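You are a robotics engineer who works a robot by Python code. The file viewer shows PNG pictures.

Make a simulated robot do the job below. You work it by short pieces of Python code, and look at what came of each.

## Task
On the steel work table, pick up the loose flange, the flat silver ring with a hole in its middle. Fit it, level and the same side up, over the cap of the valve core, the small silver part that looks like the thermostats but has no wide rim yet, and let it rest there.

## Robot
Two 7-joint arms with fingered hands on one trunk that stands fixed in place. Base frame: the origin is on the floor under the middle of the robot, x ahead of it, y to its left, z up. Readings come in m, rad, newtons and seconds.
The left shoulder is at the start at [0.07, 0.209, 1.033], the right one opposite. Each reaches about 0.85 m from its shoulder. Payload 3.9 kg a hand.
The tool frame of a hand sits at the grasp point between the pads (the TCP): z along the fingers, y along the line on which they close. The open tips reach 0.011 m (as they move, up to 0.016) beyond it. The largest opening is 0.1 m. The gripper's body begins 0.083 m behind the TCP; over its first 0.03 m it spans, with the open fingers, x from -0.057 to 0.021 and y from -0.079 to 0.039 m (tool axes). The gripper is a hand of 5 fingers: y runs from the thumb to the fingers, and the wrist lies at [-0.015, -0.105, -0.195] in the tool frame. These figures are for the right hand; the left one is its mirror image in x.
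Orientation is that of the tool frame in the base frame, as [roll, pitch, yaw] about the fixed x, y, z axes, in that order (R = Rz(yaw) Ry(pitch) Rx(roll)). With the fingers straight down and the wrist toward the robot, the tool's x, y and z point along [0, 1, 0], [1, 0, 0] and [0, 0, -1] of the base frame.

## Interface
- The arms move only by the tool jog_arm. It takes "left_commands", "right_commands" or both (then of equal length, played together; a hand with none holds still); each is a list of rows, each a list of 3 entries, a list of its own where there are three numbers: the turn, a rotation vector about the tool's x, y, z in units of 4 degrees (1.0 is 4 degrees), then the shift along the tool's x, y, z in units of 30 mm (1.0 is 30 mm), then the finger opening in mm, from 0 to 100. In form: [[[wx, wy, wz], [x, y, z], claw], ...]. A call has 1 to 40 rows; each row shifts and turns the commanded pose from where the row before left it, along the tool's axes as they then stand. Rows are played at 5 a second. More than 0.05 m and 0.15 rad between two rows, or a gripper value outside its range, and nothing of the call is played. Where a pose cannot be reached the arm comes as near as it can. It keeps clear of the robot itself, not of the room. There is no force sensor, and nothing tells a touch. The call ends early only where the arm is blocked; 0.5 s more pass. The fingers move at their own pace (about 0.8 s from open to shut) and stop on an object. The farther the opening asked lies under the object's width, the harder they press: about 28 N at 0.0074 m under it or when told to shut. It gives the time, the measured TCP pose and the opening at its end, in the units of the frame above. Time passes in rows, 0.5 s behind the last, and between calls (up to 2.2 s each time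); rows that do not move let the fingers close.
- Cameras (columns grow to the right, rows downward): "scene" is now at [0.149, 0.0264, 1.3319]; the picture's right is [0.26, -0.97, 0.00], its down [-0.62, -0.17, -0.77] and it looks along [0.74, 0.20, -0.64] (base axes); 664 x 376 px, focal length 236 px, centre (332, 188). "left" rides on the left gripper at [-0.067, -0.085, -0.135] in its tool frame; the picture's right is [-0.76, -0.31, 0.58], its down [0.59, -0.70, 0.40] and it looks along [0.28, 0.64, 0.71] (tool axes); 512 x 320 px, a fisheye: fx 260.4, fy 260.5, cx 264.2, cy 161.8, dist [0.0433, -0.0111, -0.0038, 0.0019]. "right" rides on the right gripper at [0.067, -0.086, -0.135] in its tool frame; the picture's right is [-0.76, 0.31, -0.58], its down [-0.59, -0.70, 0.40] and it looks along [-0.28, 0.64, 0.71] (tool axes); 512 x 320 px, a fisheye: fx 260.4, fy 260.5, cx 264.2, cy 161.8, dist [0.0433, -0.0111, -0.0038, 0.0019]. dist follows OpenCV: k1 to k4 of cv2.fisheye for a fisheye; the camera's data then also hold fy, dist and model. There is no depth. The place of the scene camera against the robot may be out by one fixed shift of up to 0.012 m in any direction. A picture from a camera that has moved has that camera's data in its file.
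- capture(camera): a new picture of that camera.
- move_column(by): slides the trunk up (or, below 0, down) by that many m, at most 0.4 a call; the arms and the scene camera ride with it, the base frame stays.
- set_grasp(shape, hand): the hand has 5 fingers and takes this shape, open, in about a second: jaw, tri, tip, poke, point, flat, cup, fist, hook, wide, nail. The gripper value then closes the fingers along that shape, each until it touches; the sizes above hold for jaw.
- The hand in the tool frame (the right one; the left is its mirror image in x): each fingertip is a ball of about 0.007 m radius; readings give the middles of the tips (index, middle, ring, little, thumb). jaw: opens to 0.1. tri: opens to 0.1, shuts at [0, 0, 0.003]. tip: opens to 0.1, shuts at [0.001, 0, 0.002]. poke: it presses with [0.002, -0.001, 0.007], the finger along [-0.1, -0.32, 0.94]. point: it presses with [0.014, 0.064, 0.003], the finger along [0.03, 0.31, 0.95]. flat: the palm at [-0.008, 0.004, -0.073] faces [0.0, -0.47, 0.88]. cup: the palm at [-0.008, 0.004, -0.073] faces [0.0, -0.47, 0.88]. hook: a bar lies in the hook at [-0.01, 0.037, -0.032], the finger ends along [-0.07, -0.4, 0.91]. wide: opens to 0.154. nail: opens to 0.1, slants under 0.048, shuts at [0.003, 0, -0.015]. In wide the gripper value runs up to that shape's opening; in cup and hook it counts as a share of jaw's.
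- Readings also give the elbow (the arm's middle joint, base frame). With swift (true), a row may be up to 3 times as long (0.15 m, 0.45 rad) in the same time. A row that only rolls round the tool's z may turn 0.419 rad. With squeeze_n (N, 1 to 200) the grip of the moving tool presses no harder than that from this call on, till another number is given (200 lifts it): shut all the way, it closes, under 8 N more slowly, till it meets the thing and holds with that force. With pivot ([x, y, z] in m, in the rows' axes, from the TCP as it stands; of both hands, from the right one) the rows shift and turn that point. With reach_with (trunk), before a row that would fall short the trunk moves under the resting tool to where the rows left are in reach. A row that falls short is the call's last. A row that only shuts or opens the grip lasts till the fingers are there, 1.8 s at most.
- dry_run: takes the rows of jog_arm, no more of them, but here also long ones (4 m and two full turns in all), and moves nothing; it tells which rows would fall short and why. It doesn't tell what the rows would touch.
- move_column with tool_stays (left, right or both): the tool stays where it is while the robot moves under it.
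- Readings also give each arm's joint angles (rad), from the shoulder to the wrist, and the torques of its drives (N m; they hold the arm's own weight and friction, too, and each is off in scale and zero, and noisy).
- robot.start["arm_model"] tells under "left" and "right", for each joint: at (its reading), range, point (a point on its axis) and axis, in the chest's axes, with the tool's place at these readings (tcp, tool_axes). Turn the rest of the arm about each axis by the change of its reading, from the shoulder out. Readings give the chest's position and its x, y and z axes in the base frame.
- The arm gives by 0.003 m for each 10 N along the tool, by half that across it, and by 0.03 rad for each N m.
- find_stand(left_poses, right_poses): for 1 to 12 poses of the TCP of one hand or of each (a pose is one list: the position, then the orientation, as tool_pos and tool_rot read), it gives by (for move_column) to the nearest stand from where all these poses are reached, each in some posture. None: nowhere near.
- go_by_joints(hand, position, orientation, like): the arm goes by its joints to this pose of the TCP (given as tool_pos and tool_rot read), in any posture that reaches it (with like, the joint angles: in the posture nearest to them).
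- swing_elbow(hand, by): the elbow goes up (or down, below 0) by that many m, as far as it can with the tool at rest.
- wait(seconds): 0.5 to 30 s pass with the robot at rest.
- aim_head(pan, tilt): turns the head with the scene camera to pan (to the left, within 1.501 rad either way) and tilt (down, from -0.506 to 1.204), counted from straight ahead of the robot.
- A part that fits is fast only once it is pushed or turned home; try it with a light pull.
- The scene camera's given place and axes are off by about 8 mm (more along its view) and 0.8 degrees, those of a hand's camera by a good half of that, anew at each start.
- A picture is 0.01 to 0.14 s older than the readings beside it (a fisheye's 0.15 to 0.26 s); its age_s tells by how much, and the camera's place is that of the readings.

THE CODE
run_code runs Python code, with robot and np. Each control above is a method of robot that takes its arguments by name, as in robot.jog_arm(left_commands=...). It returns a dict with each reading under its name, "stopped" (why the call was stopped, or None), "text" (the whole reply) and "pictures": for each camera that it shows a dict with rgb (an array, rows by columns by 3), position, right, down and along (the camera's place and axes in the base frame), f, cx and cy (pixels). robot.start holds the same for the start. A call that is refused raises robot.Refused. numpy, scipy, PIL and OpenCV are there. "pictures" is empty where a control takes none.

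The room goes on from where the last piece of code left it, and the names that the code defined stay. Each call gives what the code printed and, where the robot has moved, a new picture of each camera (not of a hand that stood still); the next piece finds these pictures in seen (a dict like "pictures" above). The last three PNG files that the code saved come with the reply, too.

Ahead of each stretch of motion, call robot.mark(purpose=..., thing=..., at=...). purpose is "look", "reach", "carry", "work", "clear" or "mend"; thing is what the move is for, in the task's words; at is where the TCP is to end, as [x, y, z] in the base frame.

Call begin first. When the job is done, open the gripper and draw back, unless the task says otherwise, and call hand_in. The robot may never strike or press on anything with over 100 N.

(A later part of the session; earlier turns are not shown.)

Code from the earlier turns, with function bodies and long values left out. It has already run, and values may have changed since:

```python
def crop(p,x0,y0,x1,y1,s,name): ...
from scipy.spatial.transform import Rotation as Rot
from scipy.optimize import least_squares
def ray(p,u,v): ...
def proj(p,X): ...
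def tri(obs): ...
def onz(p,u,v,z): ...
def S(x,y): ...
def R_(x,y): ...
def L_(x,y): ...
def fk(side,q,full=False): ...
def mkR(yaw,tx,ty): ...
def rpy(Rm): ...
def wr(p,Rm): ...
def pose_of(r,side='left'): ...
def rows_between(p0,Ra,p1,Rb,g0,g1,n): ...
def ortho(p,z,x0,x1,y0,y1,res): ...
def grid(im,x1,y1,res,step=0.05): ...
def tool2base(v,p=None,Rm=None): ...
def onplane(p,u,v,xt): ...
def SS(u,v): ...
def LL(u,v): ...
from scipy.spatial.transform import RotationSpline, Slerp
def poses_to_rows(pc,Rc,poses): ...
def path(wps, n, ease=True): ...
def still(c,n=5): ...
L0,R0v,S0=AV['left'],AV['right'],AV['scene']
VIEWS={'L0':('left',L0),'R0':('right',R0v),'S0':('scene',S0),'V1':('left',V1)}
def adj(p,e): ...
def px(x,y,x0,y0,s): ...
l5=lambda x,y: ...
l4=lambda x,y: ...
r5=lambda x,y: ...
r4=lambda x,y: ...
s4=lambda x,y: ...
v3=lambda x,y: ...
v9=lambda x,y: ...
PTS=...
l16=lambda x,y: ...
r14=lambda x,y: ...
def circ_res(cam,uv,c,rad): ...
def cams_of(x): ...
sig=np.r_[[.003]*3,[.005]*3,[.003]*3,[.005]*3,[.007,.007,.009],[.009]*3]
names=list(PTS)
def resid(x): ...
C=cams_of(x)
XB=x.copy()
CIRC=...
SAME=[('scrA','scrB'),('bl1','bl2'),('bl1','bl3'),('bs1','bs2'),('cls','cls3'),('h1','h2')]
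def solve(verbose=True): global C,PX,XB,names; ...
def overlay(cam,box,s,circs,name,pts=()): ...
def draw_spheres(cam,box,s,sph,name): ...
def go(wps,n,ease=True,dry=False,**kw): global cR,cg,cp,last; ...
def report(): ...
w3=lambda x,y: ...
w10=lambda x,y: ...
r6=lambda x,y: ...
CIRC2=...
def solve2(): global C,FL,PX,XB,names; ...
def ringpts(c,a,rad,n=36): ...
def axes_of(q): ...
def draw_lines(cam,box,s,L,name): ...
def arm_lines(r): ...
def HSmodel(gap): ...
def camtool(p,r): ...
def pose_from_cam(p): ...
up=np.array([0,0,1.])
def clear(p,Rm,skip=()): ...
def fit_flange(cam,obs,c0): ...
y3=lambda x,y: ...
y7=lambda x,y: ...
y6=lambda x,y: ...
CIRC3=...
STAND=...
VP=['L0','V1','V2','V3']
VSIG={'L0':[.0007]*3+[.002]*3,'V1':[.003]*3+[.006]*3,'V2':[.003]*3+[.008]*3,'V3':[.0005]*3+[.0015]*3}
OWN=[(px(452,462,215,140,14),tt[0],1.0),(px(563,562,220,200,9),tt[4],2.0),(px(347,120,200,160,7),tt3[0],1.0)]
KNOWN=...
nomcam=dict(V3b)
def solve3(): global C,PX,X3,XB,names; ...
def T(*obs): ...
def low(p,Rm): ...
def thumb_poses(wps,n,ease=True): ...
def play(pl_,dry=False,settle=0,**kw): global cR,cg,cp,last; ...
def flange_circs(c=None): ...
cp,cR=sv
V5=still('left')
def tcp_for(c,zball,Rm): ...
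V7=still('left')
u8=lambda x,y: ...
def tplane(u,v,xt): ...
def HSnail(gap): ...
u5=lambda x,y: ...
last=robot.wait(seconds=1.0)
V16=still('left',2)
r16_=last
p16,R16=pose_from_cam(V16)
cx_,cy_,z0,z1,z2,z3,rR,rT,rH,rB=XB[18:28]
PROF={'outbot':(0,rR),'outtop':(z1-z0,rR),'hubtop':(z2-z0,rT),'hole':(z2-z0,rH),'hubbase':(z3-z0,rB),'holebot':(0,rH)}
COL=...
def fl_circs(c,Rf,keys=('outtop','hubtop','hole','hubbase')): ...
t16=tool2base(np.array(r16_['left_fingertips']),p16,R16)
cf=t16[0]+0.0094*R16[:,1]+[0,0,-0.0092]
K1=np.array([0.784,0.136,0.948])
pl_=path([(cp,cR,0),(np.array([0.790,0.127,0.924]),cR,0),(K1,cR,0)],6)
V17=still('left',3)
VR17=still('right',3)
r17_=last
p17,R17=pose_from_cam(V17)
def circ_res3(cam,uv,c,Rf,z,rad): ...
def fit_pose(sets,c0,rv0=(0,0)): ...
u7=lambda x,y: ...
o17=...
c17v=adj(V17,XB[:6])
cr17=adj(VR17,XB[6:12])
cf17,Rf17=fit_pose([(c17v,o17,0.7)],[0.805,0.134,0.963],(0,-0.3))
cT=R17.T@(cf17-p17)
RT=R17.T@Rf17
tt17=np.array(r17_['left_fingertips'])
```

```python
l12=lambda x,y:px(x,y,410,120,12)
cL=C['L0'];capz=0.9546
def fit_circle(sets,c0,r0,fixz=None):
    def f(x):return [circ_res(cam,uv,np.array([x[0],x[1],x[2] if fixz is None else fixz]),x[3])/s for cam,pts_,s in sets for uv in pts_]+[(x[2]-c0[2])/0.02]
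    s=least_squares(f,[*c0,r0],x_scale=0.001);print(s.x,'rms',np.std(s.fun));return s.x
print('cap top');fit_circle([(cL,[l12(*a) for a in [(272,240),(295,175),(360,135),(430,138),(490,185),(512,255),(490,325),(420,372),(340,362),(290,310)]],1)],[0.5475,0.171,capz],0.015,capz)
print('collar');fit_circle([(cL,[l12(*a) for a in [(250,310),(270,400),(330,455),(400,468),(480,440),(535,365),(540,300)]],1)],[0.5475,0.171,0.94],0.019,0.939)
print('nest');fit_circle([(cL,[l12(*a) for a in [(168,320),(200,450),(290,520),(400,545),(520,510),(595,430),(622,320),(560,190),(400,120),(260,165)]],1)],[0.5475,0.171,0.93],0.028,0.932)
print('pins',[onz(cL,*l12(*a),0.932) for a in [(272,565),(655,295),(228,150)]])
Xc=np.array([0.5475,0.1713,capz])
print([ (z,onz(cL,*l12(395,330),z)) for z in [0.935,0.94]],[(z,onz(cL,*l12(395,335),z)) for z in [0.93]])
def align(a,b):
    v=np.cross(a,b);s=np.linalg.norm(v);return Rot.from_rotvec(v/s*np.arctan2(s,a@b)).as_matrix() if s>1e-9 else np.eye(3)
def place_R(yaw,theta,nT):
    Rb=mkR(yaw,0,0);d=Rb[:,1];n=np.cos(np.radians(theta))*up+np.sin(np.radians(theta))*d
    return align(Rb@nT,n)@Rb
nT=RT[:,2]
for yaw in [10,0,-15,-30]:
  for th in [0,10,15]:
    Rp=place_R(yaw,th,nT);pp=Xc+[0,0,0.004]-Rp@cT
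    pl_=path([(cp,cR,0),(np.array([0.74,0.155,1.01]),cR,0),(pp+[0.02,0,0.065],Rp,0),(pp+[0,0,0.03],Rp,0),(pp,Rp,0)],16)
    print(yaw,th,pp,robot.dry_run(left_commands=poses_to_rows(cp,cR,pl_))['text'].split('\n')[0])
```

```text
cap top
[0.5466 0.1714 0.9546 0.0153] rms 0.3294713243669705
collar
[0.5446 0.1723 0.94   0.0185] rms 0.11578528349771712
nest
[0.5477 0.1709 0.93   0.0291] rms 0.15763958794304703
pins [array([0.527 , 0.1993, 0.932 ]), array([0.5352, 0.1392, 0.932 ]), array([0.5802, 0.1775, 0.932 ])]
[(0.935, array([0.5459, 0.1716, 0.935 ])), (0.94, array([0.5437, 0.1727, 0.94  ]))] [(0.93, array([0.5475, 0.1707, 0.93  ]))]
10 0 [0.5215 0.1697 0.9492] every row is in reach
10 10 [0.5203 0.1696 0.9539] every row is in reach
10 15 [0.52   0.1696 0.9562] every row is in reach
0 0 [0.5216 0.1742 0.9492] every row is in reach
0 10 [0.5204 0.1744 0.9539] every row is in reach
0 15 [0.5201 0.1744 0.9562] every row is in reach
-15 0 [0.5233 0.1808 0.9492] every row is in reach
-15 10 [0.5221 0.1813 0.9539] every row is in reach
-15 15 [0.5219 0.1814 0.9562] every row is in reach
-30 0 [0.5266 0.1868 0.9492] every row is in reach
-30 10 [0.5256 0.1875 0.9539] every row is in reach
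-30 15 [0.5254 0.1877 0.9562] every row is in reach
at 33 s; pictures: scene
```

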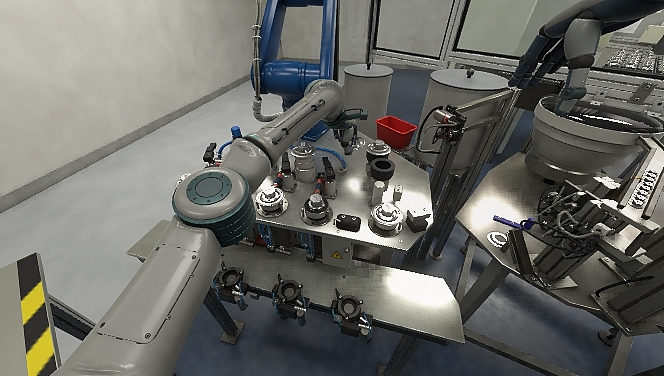

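```python
Rp=place_R(-2,8,nT);pp=Xc+[0,0,0.003]-Rp@cT;K2=pp+[0,0,0.033];print(pp,K2)
pl_=path([(cp,cR,0),(np.array([0.755,0.152,0.995]),cR,0),(np.array([0.69,0.162,1.018]),Slerp([0,1],Rot.from_matrix([cR,Rp]))(0.3).as_matrix(),0),(np.array([0.56,0.173,1.016]),Rp,0),(K2+[0.005,0,0.015],Rp,0),(K2,Rp,0)],18)
HS=np.r_[HSnail(0.013),[[*(cT+RT@q_),0.002] for q_ in ringpts(np.zeros(3),up,0.034,16)]]
print([clear(p,Rm)[0][:2] for p,Rm,g in pl_])
robot.mark(purpose='carry',thing='flange',at=[float(a) for a in pp])
play(pl_,settle=2)
V18=still('left',4);VR18=still('right',4);VS18=still('scene',4);r18_=last;p18,R18=pose_from_cam(V18);print(p18)
crop(V18,170,110,330,320,5,'a.png');crop(VR18,0,20,90,150,8,'b.png');crop(VS18,270,140,370,240,10,'c.png')
```

```text
[0.5207 0.1753 0.9519] [0.5207 0.1753 0.9849]
[(0.0227, 'stand'), (0.0238, 'stand'), (0.0277, 'stand'), (0.0355, 'stand'), (0.0426, 'stand'), (0.0474, 'cl4'), (0.0451, 'mid'), (0.0392, 'mid'), (0.037, 'mid'), (0.0365, 'mid'), (0.0394, 'mid'), (0.0403, 'cl2'), (0.038, 'cl2'), (0.0358, 'cl1'), (0.0326, 'cl1'), (0.0321, 'cl1'), (0.0309, 'cl1'), (0.0296, 'cl1')]
stopped None t 37.5 pos [0.5215 0.175  0.9866] err [ 0.0008 -0.0003  0.0017] [ 0.0004 -0.0059 -0.0031] gap 0.0094
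tips [[-0.0039, 0.0119, -0.0148], [0.0077, -0.0157, -0.0459], [0.0224, -0.0188, -0.0539], [0.0322, -0.0171, -0.0601], [-0.0019, -0.0145, -0.0151]]
tips base [[0.537  0.1699 0.9971]
 [0.5119 0.1726 1.0051]]
q [2.238, 0.881, 1.239, 1.772, -0.862, -1.775, 1.339] tau [13.11, -2.5, 7.24, -2.92, -0.44, 0.13, -0.02] elbow [0.24, 0.4111, 1.1528] chest [-0.0005, -0.0008, 1.0343]
[0.5211 0.1734 0.9853]
at 38 s; pictures: scene, left, a.png, b.png, c.png
```

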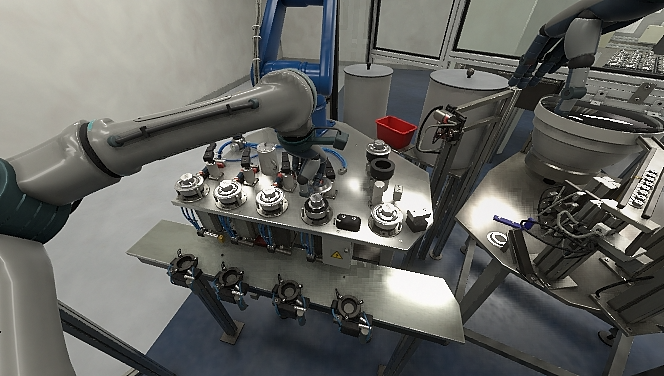

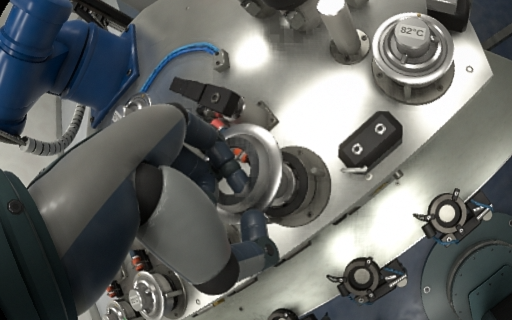

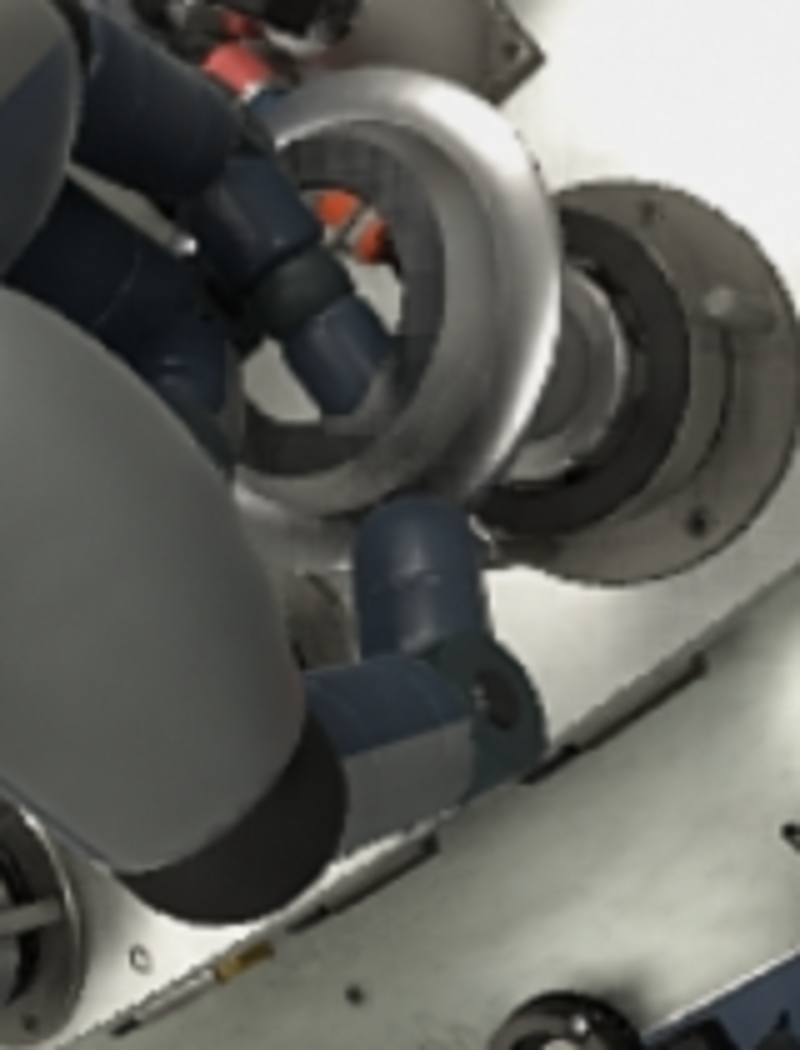

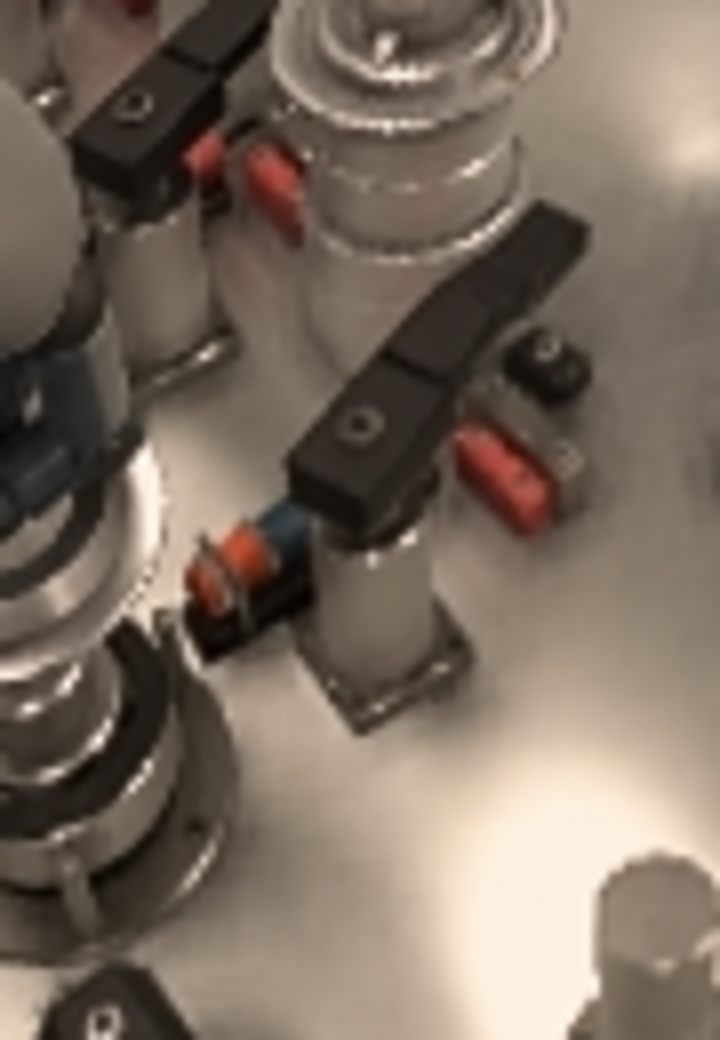

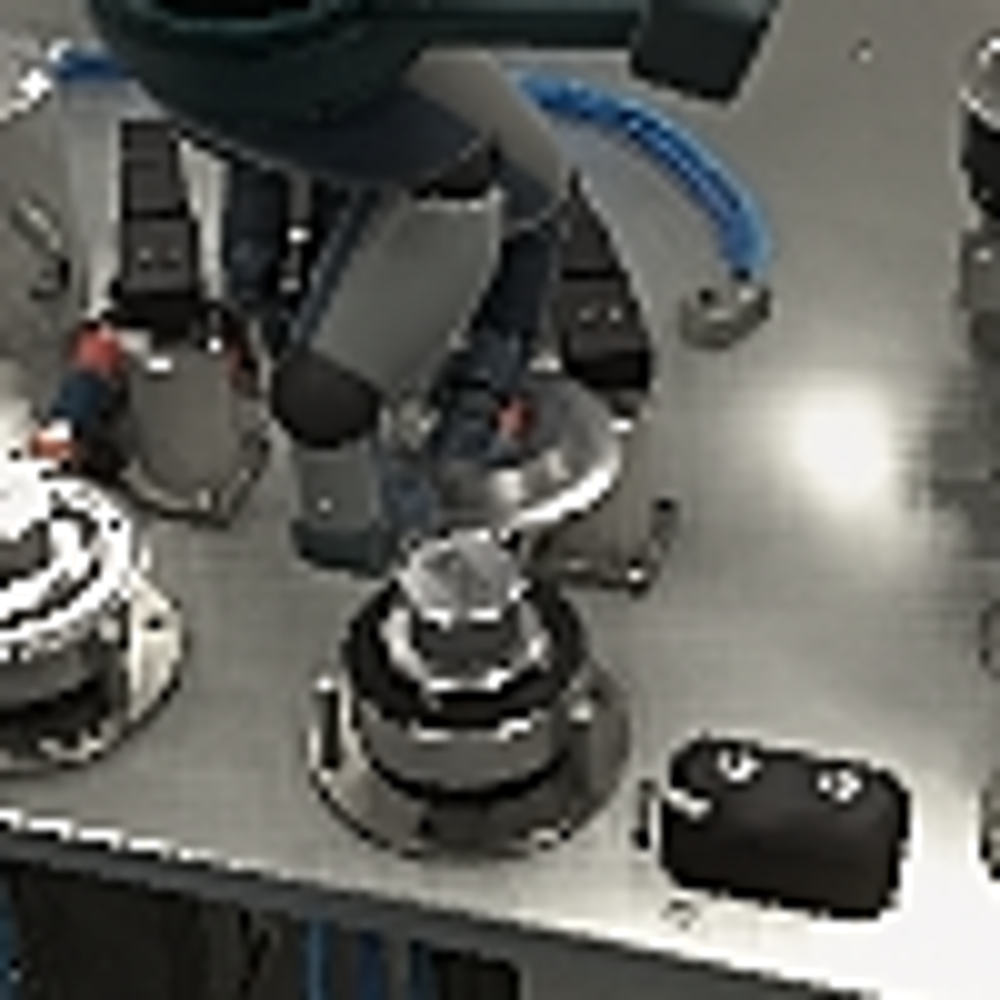

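```python
crop(V18,160,0,512,240,4,'a.png');crop(V18,200,110,345,240,8,'b.png');crop(R0v,0,80,45,150,14,'c.png')
```

```text
at 38 s; pictures: a.png, b.png, c.png
```

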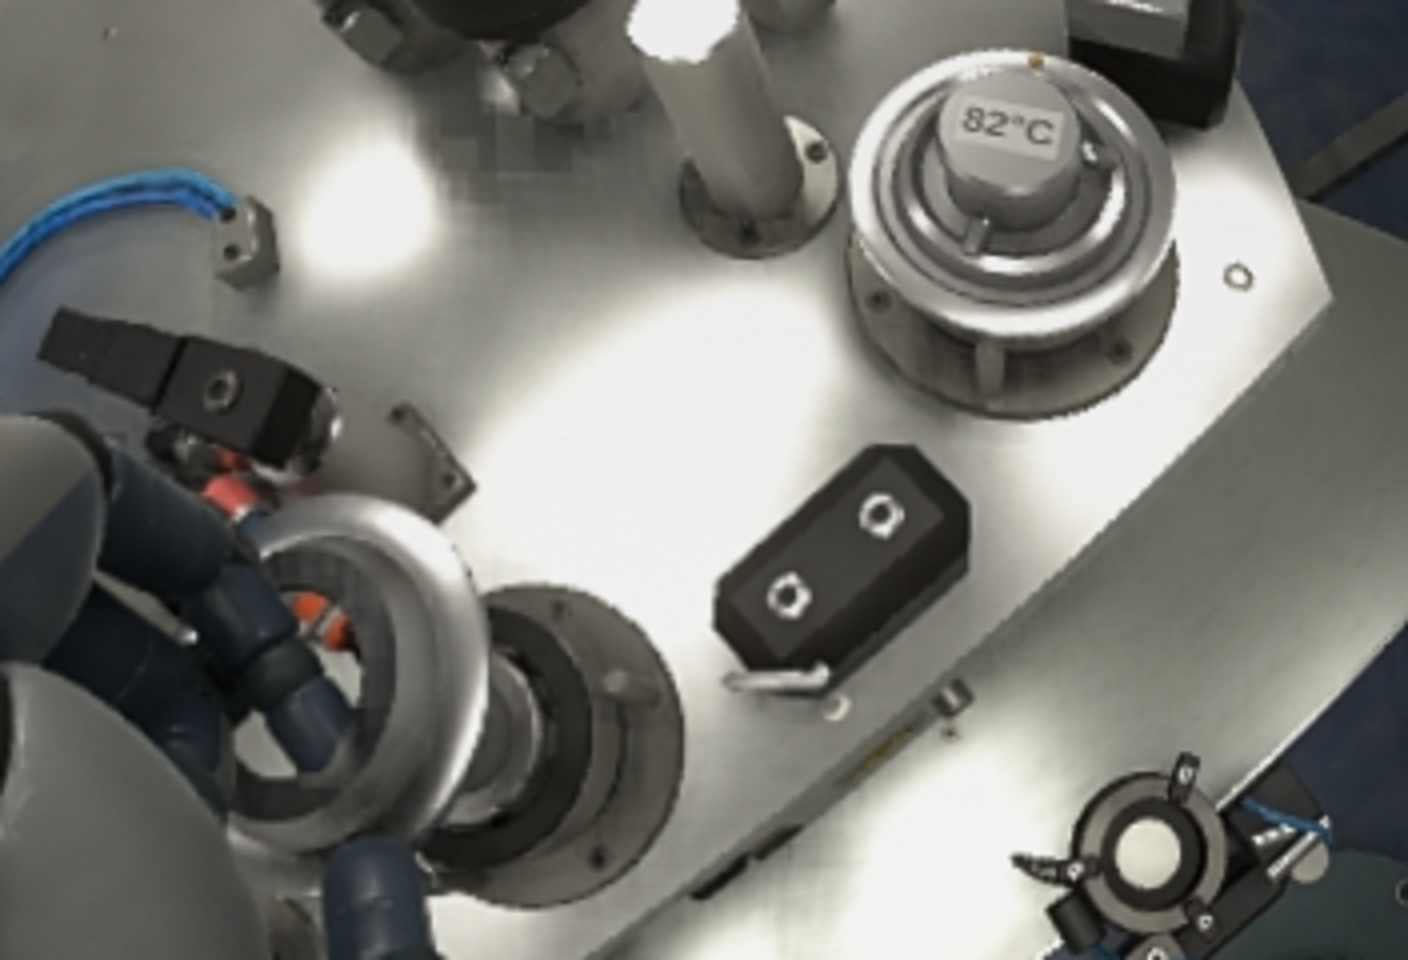

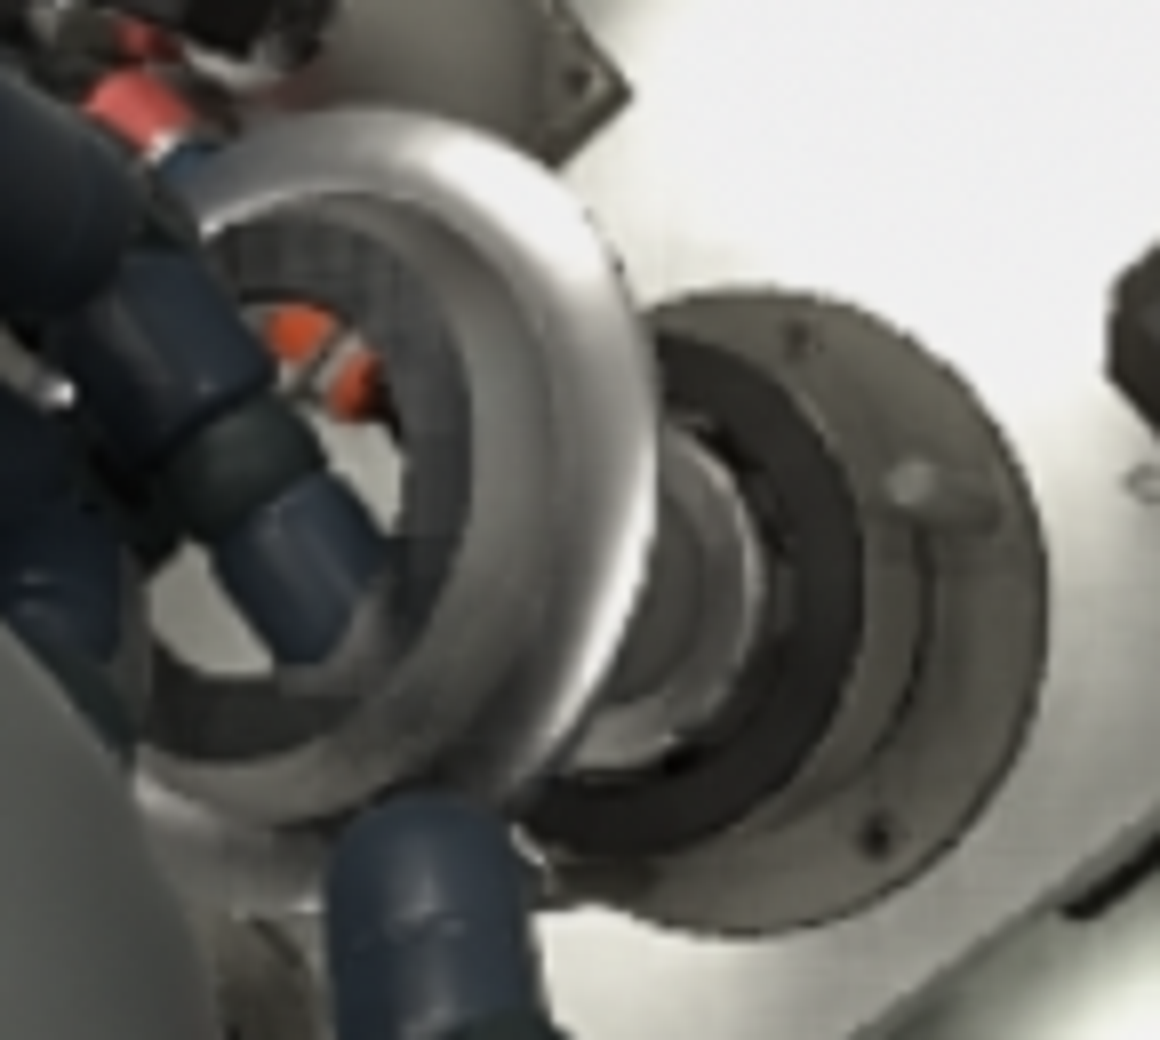

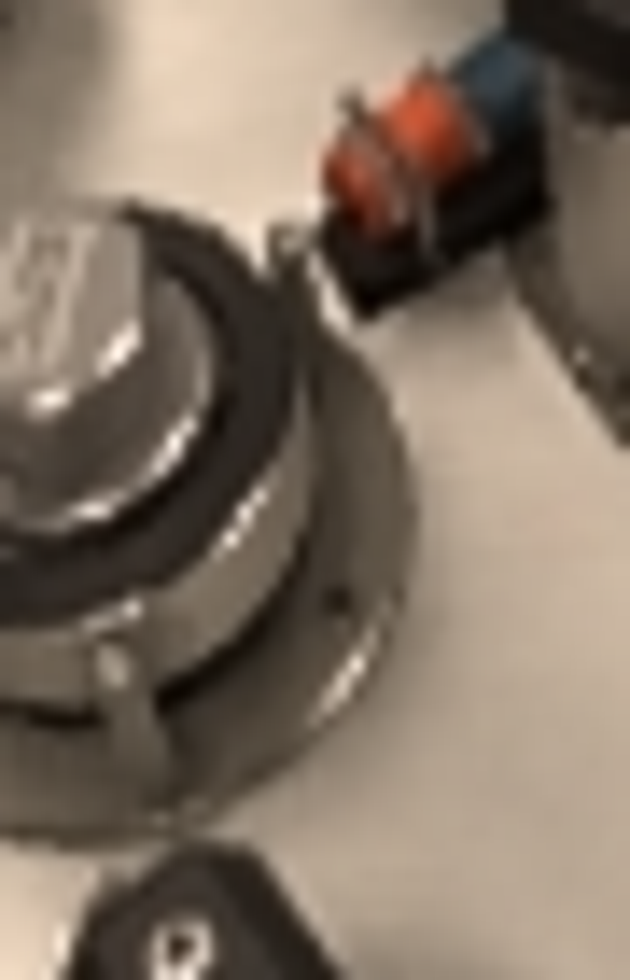

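```python
a4=lambda x,y:('V18',)+px(x,y,160,0,4)
a8=lambda x,y:('V18',)+px(x,y,200,110,8)
q14=lambda x,y:('R0',)+px(x,y,0,80,14)
L12=lambda x,y:('L0',)+l12(x,y)
s10=lambda x,y:('S18',)+px(x,y,270,140,10)
VIEWS.update({'V18':('left',V18),'V5':('left',V5),'V7':('left',V7),'S18':('scene',VS18)})
for k in ['V18','V5','V7']:
    if k not in VP:VP.append(k)
    VSIG[k]=[.0007]*3+[.002]*3
VSIG['V3']=[.0007]*3+[.002]*3
VP.append('S18');VSIG['S18']=[.001]*3+[.002]*3
f3=lambda x,y:('V5',)+px(x,y,0,0,3)
g3=lambda x,y:('V7',)+px(x,y,0,0,3)
PTS['scrA']+=[f3(764,438),g3(828,469),a4(108,33)];PTS['bl1']+=[f3(573,187),g3(673,174)];PTS['bl3']+=[f3(180,316),g3(260,247)];PTS['tray']+=[f3(1177,450),g3(1254,535)];PTS['brass'].append(f3(1256,778));PTS['far'].append(g3(72,370))
PTS['bs1']+=[a4(788,595),s10(738,765)];PTS['bs2']+=[a4(882,515),s10(840,783)];PTS['cls'].append(a4(222,389))
PTS['tsc']=[a4(1238,277),r4(245,892)];PTS['tsd']=[a4(836,707),l5(1438,795),s10(680,912)];PTS['t5h']=[a4(878,300),l5(1502,540)];PTS['t5g']=[a4(1120,351),r4(192,805)]
PTS['ch1']=[a8(876,835),L12(517,642)];PTS['ch2']=[a8(797,335),q14(338,600)];PTS['cpin']=[a8(905,482),L12(655,293),q14(113,662)];PTS['hb']=[a4(232,251),r4(372,293)]
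SAME+=[('scrA','tsc'),('scrA','tsd'),('ch1','ch2'),('ch1','t5h'),('ch1','t5g')]
CORE={'nest':[a8(*a) for a in [(680,337),(760,375),(825,450),(860,540),(860,630),(825,735),(760,805),(660,852),(560,848)]]+[L12(*a) for a in [(168,320),(200,450),(290,520),(400,545),(520,510),(595,430),(622,320),(560,190),(400,120),(260,165)]]+[q14(*a) for a in [(150,205),(230,240),(285,310),(295,390),(260,480),(190,560),(100,612),(20,628)]],
'collar':[a8(*a) for a in [(700,440),(745,500),(765,580),(745,670),(690,735),(620,768)]]+[L12(*a) for a in [(250,310),(270,400),(330,455),(400,468),(480,440),(535,365),(540,300)]]+[q14(*a) for a in [(185,290),(215,370),(190,445),(130,500),(50,532)]],
'cap':[L12(*a) for a in [(272,240),(295,175),(360,135),(430,138),(490,185),(512,255),(490,325),(420,372),(340,362),(290,310)]]+[q14(*a) for a in [(135,230),(145,290),(130,355),(80,400),(20,418)]]+[s10(*a) for a in [(400,578),(425,545),(470,535),(515,555),(525,585),(500,612),(455,620),(415,605)]],
'capbase':[a8(*a) for a in [(680,500),(705,570),(695,650),(650,700)]],
'base':[a8(*a) for a in [(1045,620),(1020,750),(950,855),(850,920),(740,938),(1020,470)]]+[L12(*a) for a in [(110,480),(170,620),(290,705),(400,722),(540,685),(650,580),(688,450)]]+[q14(*a) for a in [(418,530),(385,660),(300,760),(180,825),(60,845)]]}
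def solve4():
    global XB,C,names,PX,XC
    names=list(PTS);n0=48;n1=n0+6*len(VP)
    def cams(x):
        Cc=cams_of(x)
        for i,k in enumerate(VP):Cc[k]=adj(Cc[k],x[n0+6*i:n0+6*i+6])
        return Cc
    def resid(x):
        C=cams(x);res=list(x[:18]/sig)+list(x[n0:n1]/np.concatenate([VSIG[k] for k in VP]))
        cx,cy,z0,z1,z2,z3,r1,r2_,r3,r4_,cx2,cy2,cx3,cy3,sx,sy,sz,sr=x[18:36]
        D={'outtop':(z1,r1),'outbot':(z0,r1),'hubtop':(z2,r2_),'hole':(z2,r3),'hubbase':(z3,r4_),'holebot':(z0,r3)}
        for CC,c,s in [(CIRC,(cx,cy),1.0),(CIRC2,(cx2,cy2),0.5),(CIRC3,(cx3,cy3),0.6)]:
          for n in CC:
            z,rad=D[n]
            for k,u,v in CC[n]:res.append(circ_res(C[k],(u,v),np.array([*c,z]),rad)/(s*(3 if n=='holebot' else 1)))
        for k,u,v in STAND:res.append(circ_res(C[k],(u,v),np.array([sx,sy,sz]),sr)/1.0)
        kx,ky,zn,rn,zc,rc,zk,rk,zb,rb,zcb,rcb=x[36:48]
        for n,(z,rad) in {'nest':(zn,rn),'collar':(zc,rc),'cap':(zk,rk),'base':(zb,rb),'capbase':(zcb,rcb)}.items():
            for k,u,v in CORE[n]:res.append(circ_res(C[k],(u,v),np.array([kx,ky,z]),rad)/0.6)
        res.append((zcb-zc-0.001)/0.001)
        X={n:x[n1+3*i:n1+3+3*i] for i,n in enumerate(names)}
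        for n in names:
            for k,u,v in PTS[n]:res+=list((proj(C[k],X[n])[0]-[u,v])/0.5)
        for k,uv,Y,s in KNOWN:res+=list((proj(C[k],Y)[0]-uv)/s)
        tc=adj(nomcam,x[:6])
        for uv,Y,s in OWN:res+=list((proj(tc,Y)[0]-uv)/s)
        for a,b in SAME:res.append((X[a][2]-X[b][2])/0.0005)
        res.append((X['scrA'][2]-z0-0.0005)/0.001)
        return np.array(res)
    x0=np.r_[XB[:36],0.5475,0.171,0.93,0.029,0.934,0.0185,0.9546,0.015,0.9,0.04,0.935,0.015,np.zeros(6*len(VP)),np.concatenate([tri([(C.get(k,VIEWS[k][1]),u,v) for k,u,v in PTS[n]])[0] for n in names])]
    sol=least_squares(resid,x0,loss='soft_l1',x_scale=0.01,max_nfev=40);x=sol.x
    sd=np.sqrt(np.diag(np.linalg.inv(sol.jac.T@sol.jac)))
    print('cost',sol.cost,len(sol.fun));print(x[:18].reshape(3,6));print(sd[:18].reshape(3,6));print(VP);print(x[n0:n1].reshape(-1,6));print('flange',x[18:36]);print('core kx,ky,zn,rn,zc,rc,zk,rk,zb,rb,zcb,rcb',x[36:48],'\n',sd[36:48])
    C=cams(x);XB=x.copy();PX={n:x[n1+3*i:n1+3+3*i] for i,n in enumerate(names)}
    for n in names:print(n,PX[n],[(k,np.round(proj(C[k],PX[n])[0]-[u,v],1).tolist()) for k,u,v in PTS[n]])
import time;t0=time.time();solve4();print(time.time()-t0)
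```

```text
cost 93.3307439833828 595
[[ 0.0033  0.0019 -0.0012  0.001   0.0086  0.0025]
 [-0.0009  0.0029  0.0063 -0.0092 -0.0024  0.0004]
 [ 0.0013  0.0001  0.0118  0.0049 -0.0019 -0.0109]]
[[0.0007 0.0007 0.002  0.0024 0.0024 0.0024]
 [0.0017 0.0018 0.0022 0.0028 0.0032 0.0029]
 [0.0036 0.0032 0.0045 0.0046 0.006  0.0068]]
['L0', 'V1', 'V2', 'V3', 'V18', 'V5', 'V7', 'S18']
[[-0.0001  0.0001  0.     -0.0006  0.0004  0.0003]
 [-0.0008 -0.0012 -0.     -0.0006 -0.0018 -0.0021]
 [-0.0005 -0.0011  0.0006 -0.0006  0.0035  0.0002]
 [ 0.0002 -0.0003 -0.0001  0.0004  0.0002 -0.0002]
 [ 0.0001 -0.0001 -0.0002  0.0005 -0.0005 -0.0005]
 [-0.0004  0.0004 -0.0001  0.0003 -0.0001 -0.0003]
 [ 0.0002  0.0002  0.0003 -0.0007  0.0006  0.0011]
 [ 0.0001  0.0003  0.     -0.0006  0.0003 -0.0003]]
flange [0.8637 0.1283 0.8997 0.9019 0.908  0.9022 0.0348 0.0233 0.0162 0.0269
 0.8536 0.0832 0.8485 0.0591 0.7601 0.0558 0.9844 0.0352]
core kx,ky,zn,rn,zc,rc,zk,rk,zb,rb,zcb,rcb [0.5474 0.1711 0.9327 0.0289 0.9357 0.0192 0.9536 0.0152 0.9004 0.04
 0.9369 0.0134] 
 [0.0012 0.0011 0.0021 0.0002 0.0022 0.0003 0.002  0.0003 0.0024 0.0004
 0.0024 0.0005]
scrA [0.9168 0.1442 0.8994] [('V1', [0.3, 0.2]), ('L0', [0.1, -0.1]), ('R0', [1.2, -0.1]), ('V2', [-0.2, -0.0]), ('V5', [-0.3, 0.0]), ('V7', [0.1, 0.0]), ('V18', [-0.2, 0.1])]
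scrB [0.7864 0.2308 0.8993] [('V1', [-0.2, 0.0]), ('R0', [0.5, 0.0])]
bl1 [1.0504 0.2744 0.9162] [('V1', [0.1, 0.2]), ('L0', [-0.3, -0.2]), ('R0', [-0.1, -0.0]), ('S0', [-0.7, -0.1]), ('V2', [0.1, 0.2]), ('V3', [-0.3, -0.3]), ('V5', [0.1, 0.1]), ('V7', [0.1, -0.0])]
bl2 [0.9071 0.3017 0.9163] [('L0', [-0.2, 0.2]), ('R0', [-0.2, -0.1]), ('S0', [0.8, -0.1]), ('V3', [0.1, 0.1])]
bl3 [0.9376 0.455  0.9161] [('V1', [-0.1, -0.1]), ('L0', [0.2, -0.1]), ('V2', [0.0, -0.1]), ('V3', [-0.2, -0.0]), ('V5', [0.1, -0.0]), ('V7', [0.0, 0.1])]
wdot [ 1.6363 -0.1661  1.0303] [('V1', [-0.3, -0.5]), ('R0', [0.0, -0.4]), ('V2', [0.5, 2.6])]
wcor [ 1.6328 -0.143   1.0546] [('V1', [0.1, 0.0]), ('V2', [-0.1, -0.0])]
tray [ 1.0158 -0.0172  0.8289] [('V1', [-1.1, 0.1]), ('R0', [-0.3, 0.4]), ('V2', [0.7, -0.2]), ('V3', [0.3, 0.1]), ('V5', [-0.1, -0.6]), ('V7', [-0.2, 0.2])]
bs1 [0.5258 0.0993 0.9342] [('S0', [0.1, -0.4]), ('R0', [0.0, 0.2]), ('L0', [0.0, 0.0]), ('V18', [0.1, 0.1]), ('S18', [-0.2, -0.4])]
bs2 [0.5259 0.0753 0.9343] [('S0', [-0.0, 0.4]), ('R0', [0.0, 0.2]), ('L0', [0.1, 0.1]), ('V18', [-0.2, -0.1]), ('S18', [0.0, -0.1])]
cls [0.6269 0.159  0.9779] [('R0', [0.3, 0.5]), ('L0', [0.4, 0.1]), ('V18', [-0.6, 0.1])]
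cls3 [0.622  0.2772 0.9779] [('R0', [0.1, -0.1]), ('L0', [0.1, 0.1])]
pin [0.6208 0.0343 0.9684] [('S0', [-0.0, -0.1]), ('R0', [-0.1, 0.2]), ('L0', [-0.1, -0.1])]
blk [0.6926 0.0361 0.9801] [('S0', [-0.1, 0.1]), ('R0', [-0.1, 0.2]), ('L0', [-0.2, -0.3])]
h1 [ 0.6561 -0.0161  0.9307] [('R0', [0.1, -0.1]), ('L0', [0.1, 0.1])]
h2 [ 0.6733 -0.0154  0.9307] [('R0', [-0.0, -0.0]), ('L0', [0.0, -0.0])]
far [0.8367 0.5297 0.8994] [('V1', [0.1, -0.1]), ('V2', [-0.2, 0.2]), ('V7', [0.1, -0.1])]
tray2 [ 1.1115 -0.0853  0.8172] [('V1', [0.5, 0.4]), ('V2', [-0.9, -0.4]), ('V3', [0.1, 0.0])]
brass [0.7871 0.0413 0.9885] [('V3', [-0.0, -0.1]), ('R0', [0.0, -0.0]), ('V5', [0.0, 0.2])]
tsc [ 0.5196 -0.0333  0.8994] [('V18', [0.1, 0.0]), ('R0', [0.1, -0.1])]
tsd [0.5084 0.107  0.8994] [('V18', [-0.3, -0.1]), ('L0', [0.7, 0.2]), ('S18', [0.1, -0.0])]
t5h [0.5727 0.0369 0.9049] [('V18', [0.1, 0.2]), ('L0', [-0.1, -0.6])]
t5g [0.5249 0.005  0.9049] [('V18', [0.1, 0.1]), ('R0', [0.2, -0.2])]
ch1 [0.5136 0.1705 0.9049] [('V18', [0.0, 0.2]), ('L0', [0.0, -0.3])]
ch2 [0.5677 0.1434 0.905 ] [('V18', [-0.0, 0.1]), ('R0', [0.2, 0.1])]
cpin [0.5366 0.1384 0.9303] [('V18', [0.1, 0.1]), ('L0', [-0.2, -0.2]), ('R0', [-0.0, -0.0])]
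hb [0.7282 0.1548 0.9151] [('V18', [-0.3, -0.0]), ('R0', [-0.0, 0.5])]
96.2604022026062
at 38 s; pictures: none, as the robot has not moved
```

```python
u8=lambda x,y:px(x,y,200,110,8)
o18={'outtop':[u8(*a) for a in [(215,150),(290,118),(380,107),(480,128),(565,190),(625,280),(655,400)]],
'outbot':[u8(*a) for a in [(658,500),(638,620),(590,715),(530,785),(290,915),(230,910)]],
'hubtop':[u8(*a) for a in [(300,215),(370,235),(430,300),(465,390),(470,490),(450,590),(405,665),(330,735),(240,762),(170,752)]],
'hole':[u8(*a) for a in [(260,290),(320,297),(375,360),(403,450),(400,545),(365,620),(300,672),(230,680),(170,660)]],
'hubbase':[u8(*a) for a in [(270,205),(350,192),(440,225),(510,310),(545,430),(540,550),(500,680),(420,770),(310,820),(230,822)]]}
c18v=C['V18'];cr18=adj(VR18,XB[6:12])
w8=lambda x,y:px(x,y,0,20,8)
o18r={'outtop':[w8(*a) for a in [(155,455),(167,510)]],'outbot':[w8(*a) for a in [(150,590),(110,635),(60,663),(15,678)]],'hubtop':[w8(*a) for a in [(105,490),(90,545),(50,582),(10,602)]]}
cf18,Rf18=fit_pose([(c18v,o18,0.7)],[0.547,0.171,0.99],(0,0.1))
cf18b,Rf18b=fit_pose([(c18v,o18,0.7),(cr18,o18r,0.7)],[0.547,0.171,0.99],(0,0.1))
kx,ky,zn,rn,zc,rc,zk,rk,zb,rb,zcb,rcb=XB[36:48]
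core_c=[(np.array([kx,ky,z]),r_,(255,255,0)) for z,r_ in [(zk,rk),(zc,rc),(zn,rn)]]
overlay(c18v,(200,110,345,240),8,fl_circs(cf18,Rf18)+core_c,'a.png');overlay(cr18,(0,55,50,135),12,fl_circs(cf18,Rf18)+core_c,'b.png');overlay(C['S18'],(295,165,345,215),18,fl_circs(cf18,Rf18)+core_c,'c.png')
# tool pose belonging to the adjusted view
def tool_from_adj(cam):
    tcam=adj(nomcam,XB[:6]);A=np.array([cam['right'],cam['down'],cam['along']]).T;B=np.array([tcam['right'],tcam['down'],tcam['along']]).T
    Rm=A@B.T;return cam['position']-Rm@tcam['position'],Rm
p18a,R18a=tool_from_adj(c18v);print(p18a,p18,cp)
tt18=np.array(r18_['left_fingertips'])
for cf,Rf in [(cf18,Rf18),(cf18b,Rf18b)]:
    cT=R18a.T@(cf-p18a);RT=R18a.T@Rf;print('in tool',cT,RT[:,2],'tips in flange frame',(tt18[[0,4]]-cT)@RT)
```

```text
c [0.5498 0.1693 0.991 ] normal [0.086  0.0244 0.996 ] tilt [-1.4018  4.9331] rms 1.1657756852333276 sd [0.0005 0.0005 0.0009 0.0285 0.016 ]
c [0.5501 0.1694 0.9905] normal [0.0831 0.0243 0.9962] tilt [-1.3929  4.7682] rms 1.0778288929148272 sd [0.0004 0.0004 0.0008 0.0266 0.0152]
[0.5211 0.1732 0.9854] [0.5211 0.1734 0.9853] [0.5207 0.1753 0.9849]
in tool [-0.0023  0.026  -0.0138] [ 0.0765 -0.209  -0.9749] tips in flange frame [[-0.0136 -0.0013  0.0038]
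 [-0.0393  0.0013  0.0097]]
in tool [-0.0022  0.0263 -0.0135] [ 0.0763 -0.2118 -0.9743] tips in flange frame [[-0.0139 -0.0015  0.0042]
 [-0.0395  0.0011  0.0102]]
at 38 s; pictures: a.png, b.png, c.png
```

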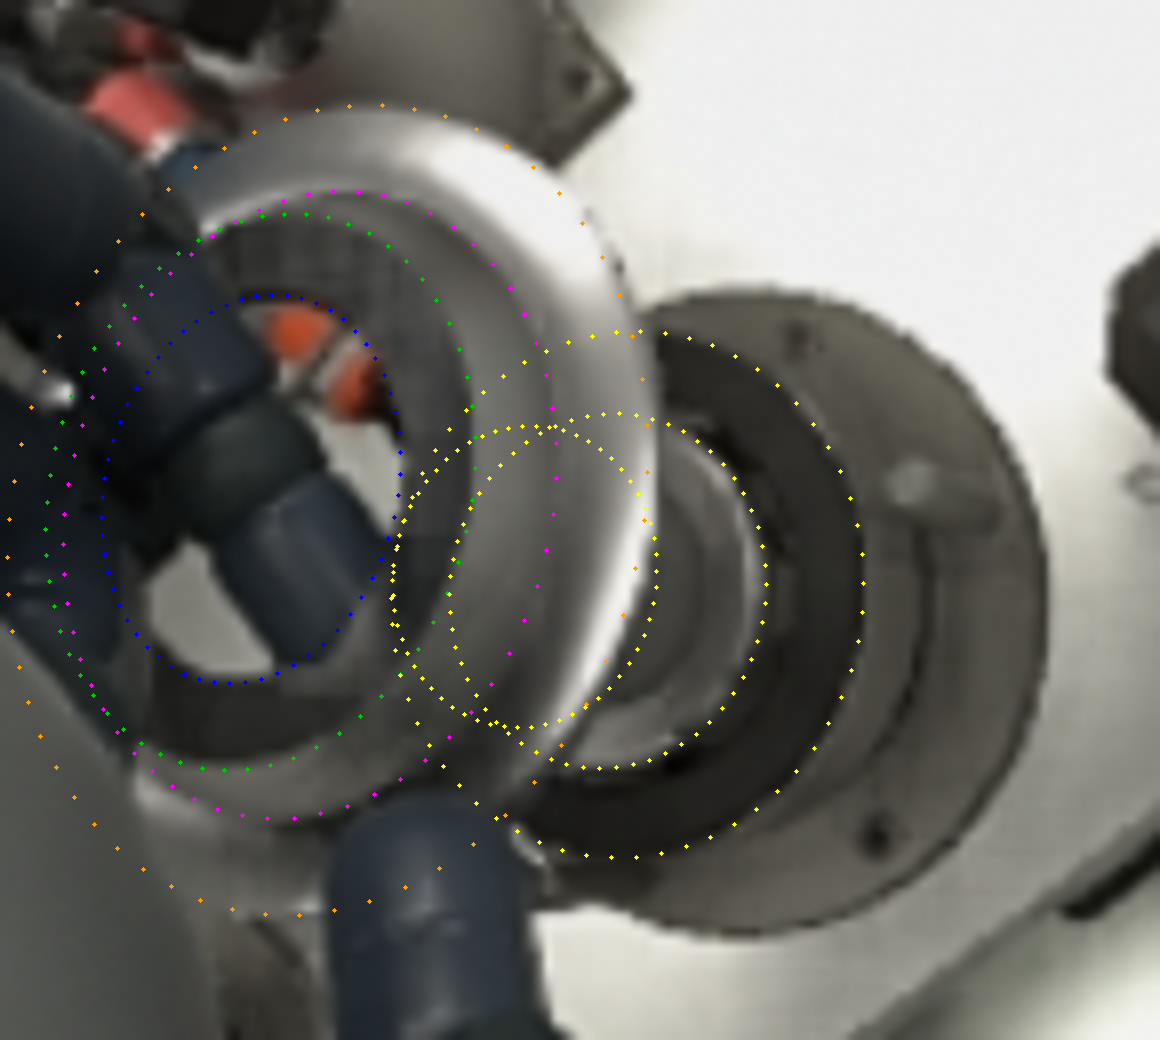

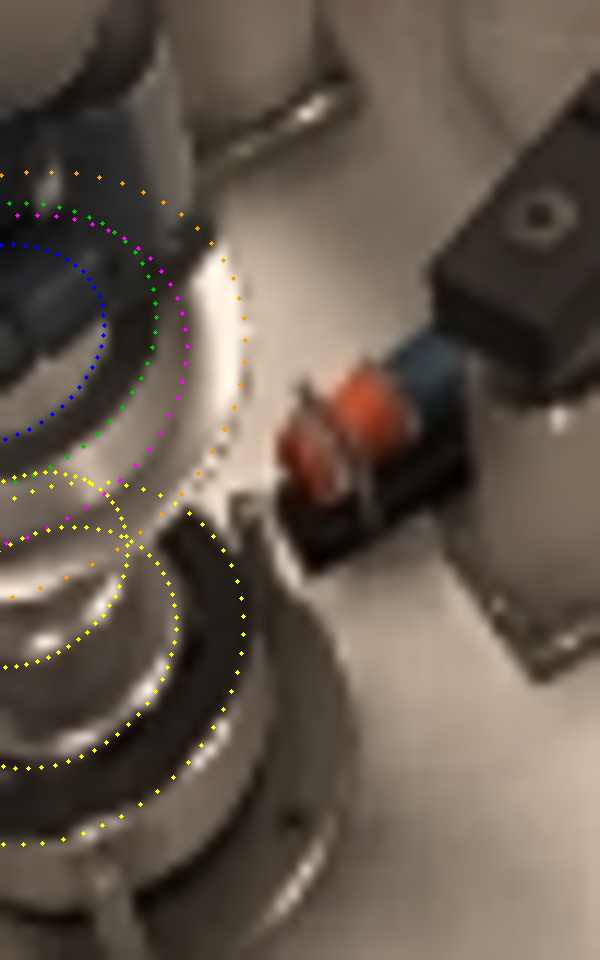

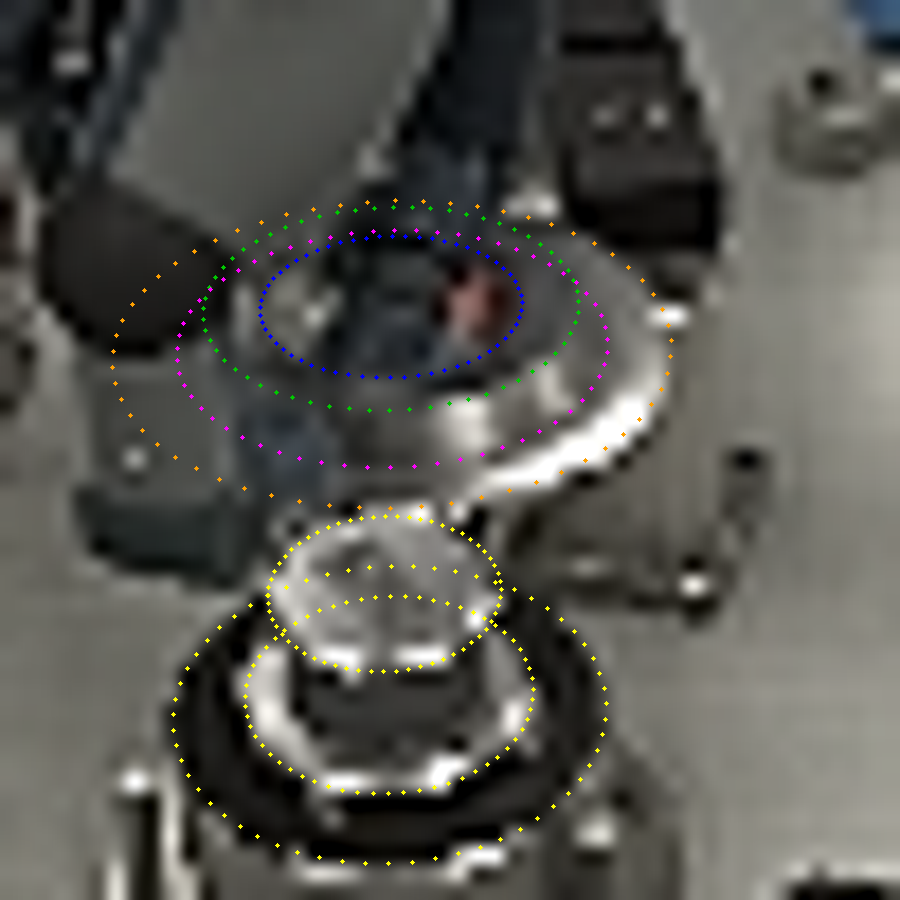

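```python
cT=R18a.T@((cf18+cf18b)/2-p18a);RT=R18a.T@Rf18b
ZC=0.9545
def corr_pose(cf_now,n_now,cf_goal,n_goal):
    # move the commanded pose by the rigid motion that takes the flange from now to the goal
    D=align(n_now,n_goal);return cf_goal+D@(cp-cf_now),D@cR
def ngoal(th):
    a=np.radians(-2);d=np.array([np.cos(a),np.sin(a),0]);return np.cos(np.radians(th))*up+np.sin(np.radians(th))*d
K3,R3_=corr_pose((cf18+cf18b)/2,Rf18b[:,2],np.array([kx+0.0015,ky,ZC+0.008]),ngoal(13));print(K3,cp)
pl_=path([(cp,cR,0),(K3,R3_,0)],5)
print(robot.dry_run(left_commands=poses_to_rows(cp,cR,pl_))['text'].split('\n')[0])
play(pl_,settle=2)
V19=still('left',4);VR19=still('right',4);VS19=still('scene',4);r19_=last;p19,R19=pose_from_cam(V19);print(p19)
c19v=adj(V19,XB[:6]);cfp=p19+R19@cT;Rfp=R19@RT;print(cfp,Rfp[:,2])
overlay(c19v,(190,105,335,240),8,fl_circs(cfp,Rfp)+core_c,'a.png');crop(V19,190,105,335,240,8,'b.png');crop(V19,160,0,512,240,4,'c.png')
```

```text
[0.5192 0.1773 0.9611] [0.5207 0.1753 0.9849]
every row is in reach
stopped None t 39.0 pos [0.5196 0.1784 0.9604] err [ 0.0004  0.0011 -0.0007] [-0.002   0.0018 -0.0033] gap 0.0094
tips [[-0.0039, 0.0119, -0.0148], [0.0077, -0.0157, -0.0459], [0.0224, -0.0188, -0.0539], [0.0322, -0.0171, -0.0601], [-0.0019, -0.0145, -0.0151]]
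tips base [[0.5363 0.1728 0.9684]
 [0.5127 0.1754 0.98  ]]
q [2.189, 0.81, 1.208, 1.674, -0.759, -1.854, 1.312] tau [14.89, -2.41, 7.69, -2.79, -0.33, 0.09, 0.07] elbow [0.2552, 0.3991, 1.1493] chest [-0.0013, -0.0002, 1.032]
[0.5203 0.1779 0.9614]
[0.5496 0.1737 0.9624] [ 0.2228 -0.017   0.9747]
at 39 s; pictures: scene, left, a.png, b.png, c.png
```

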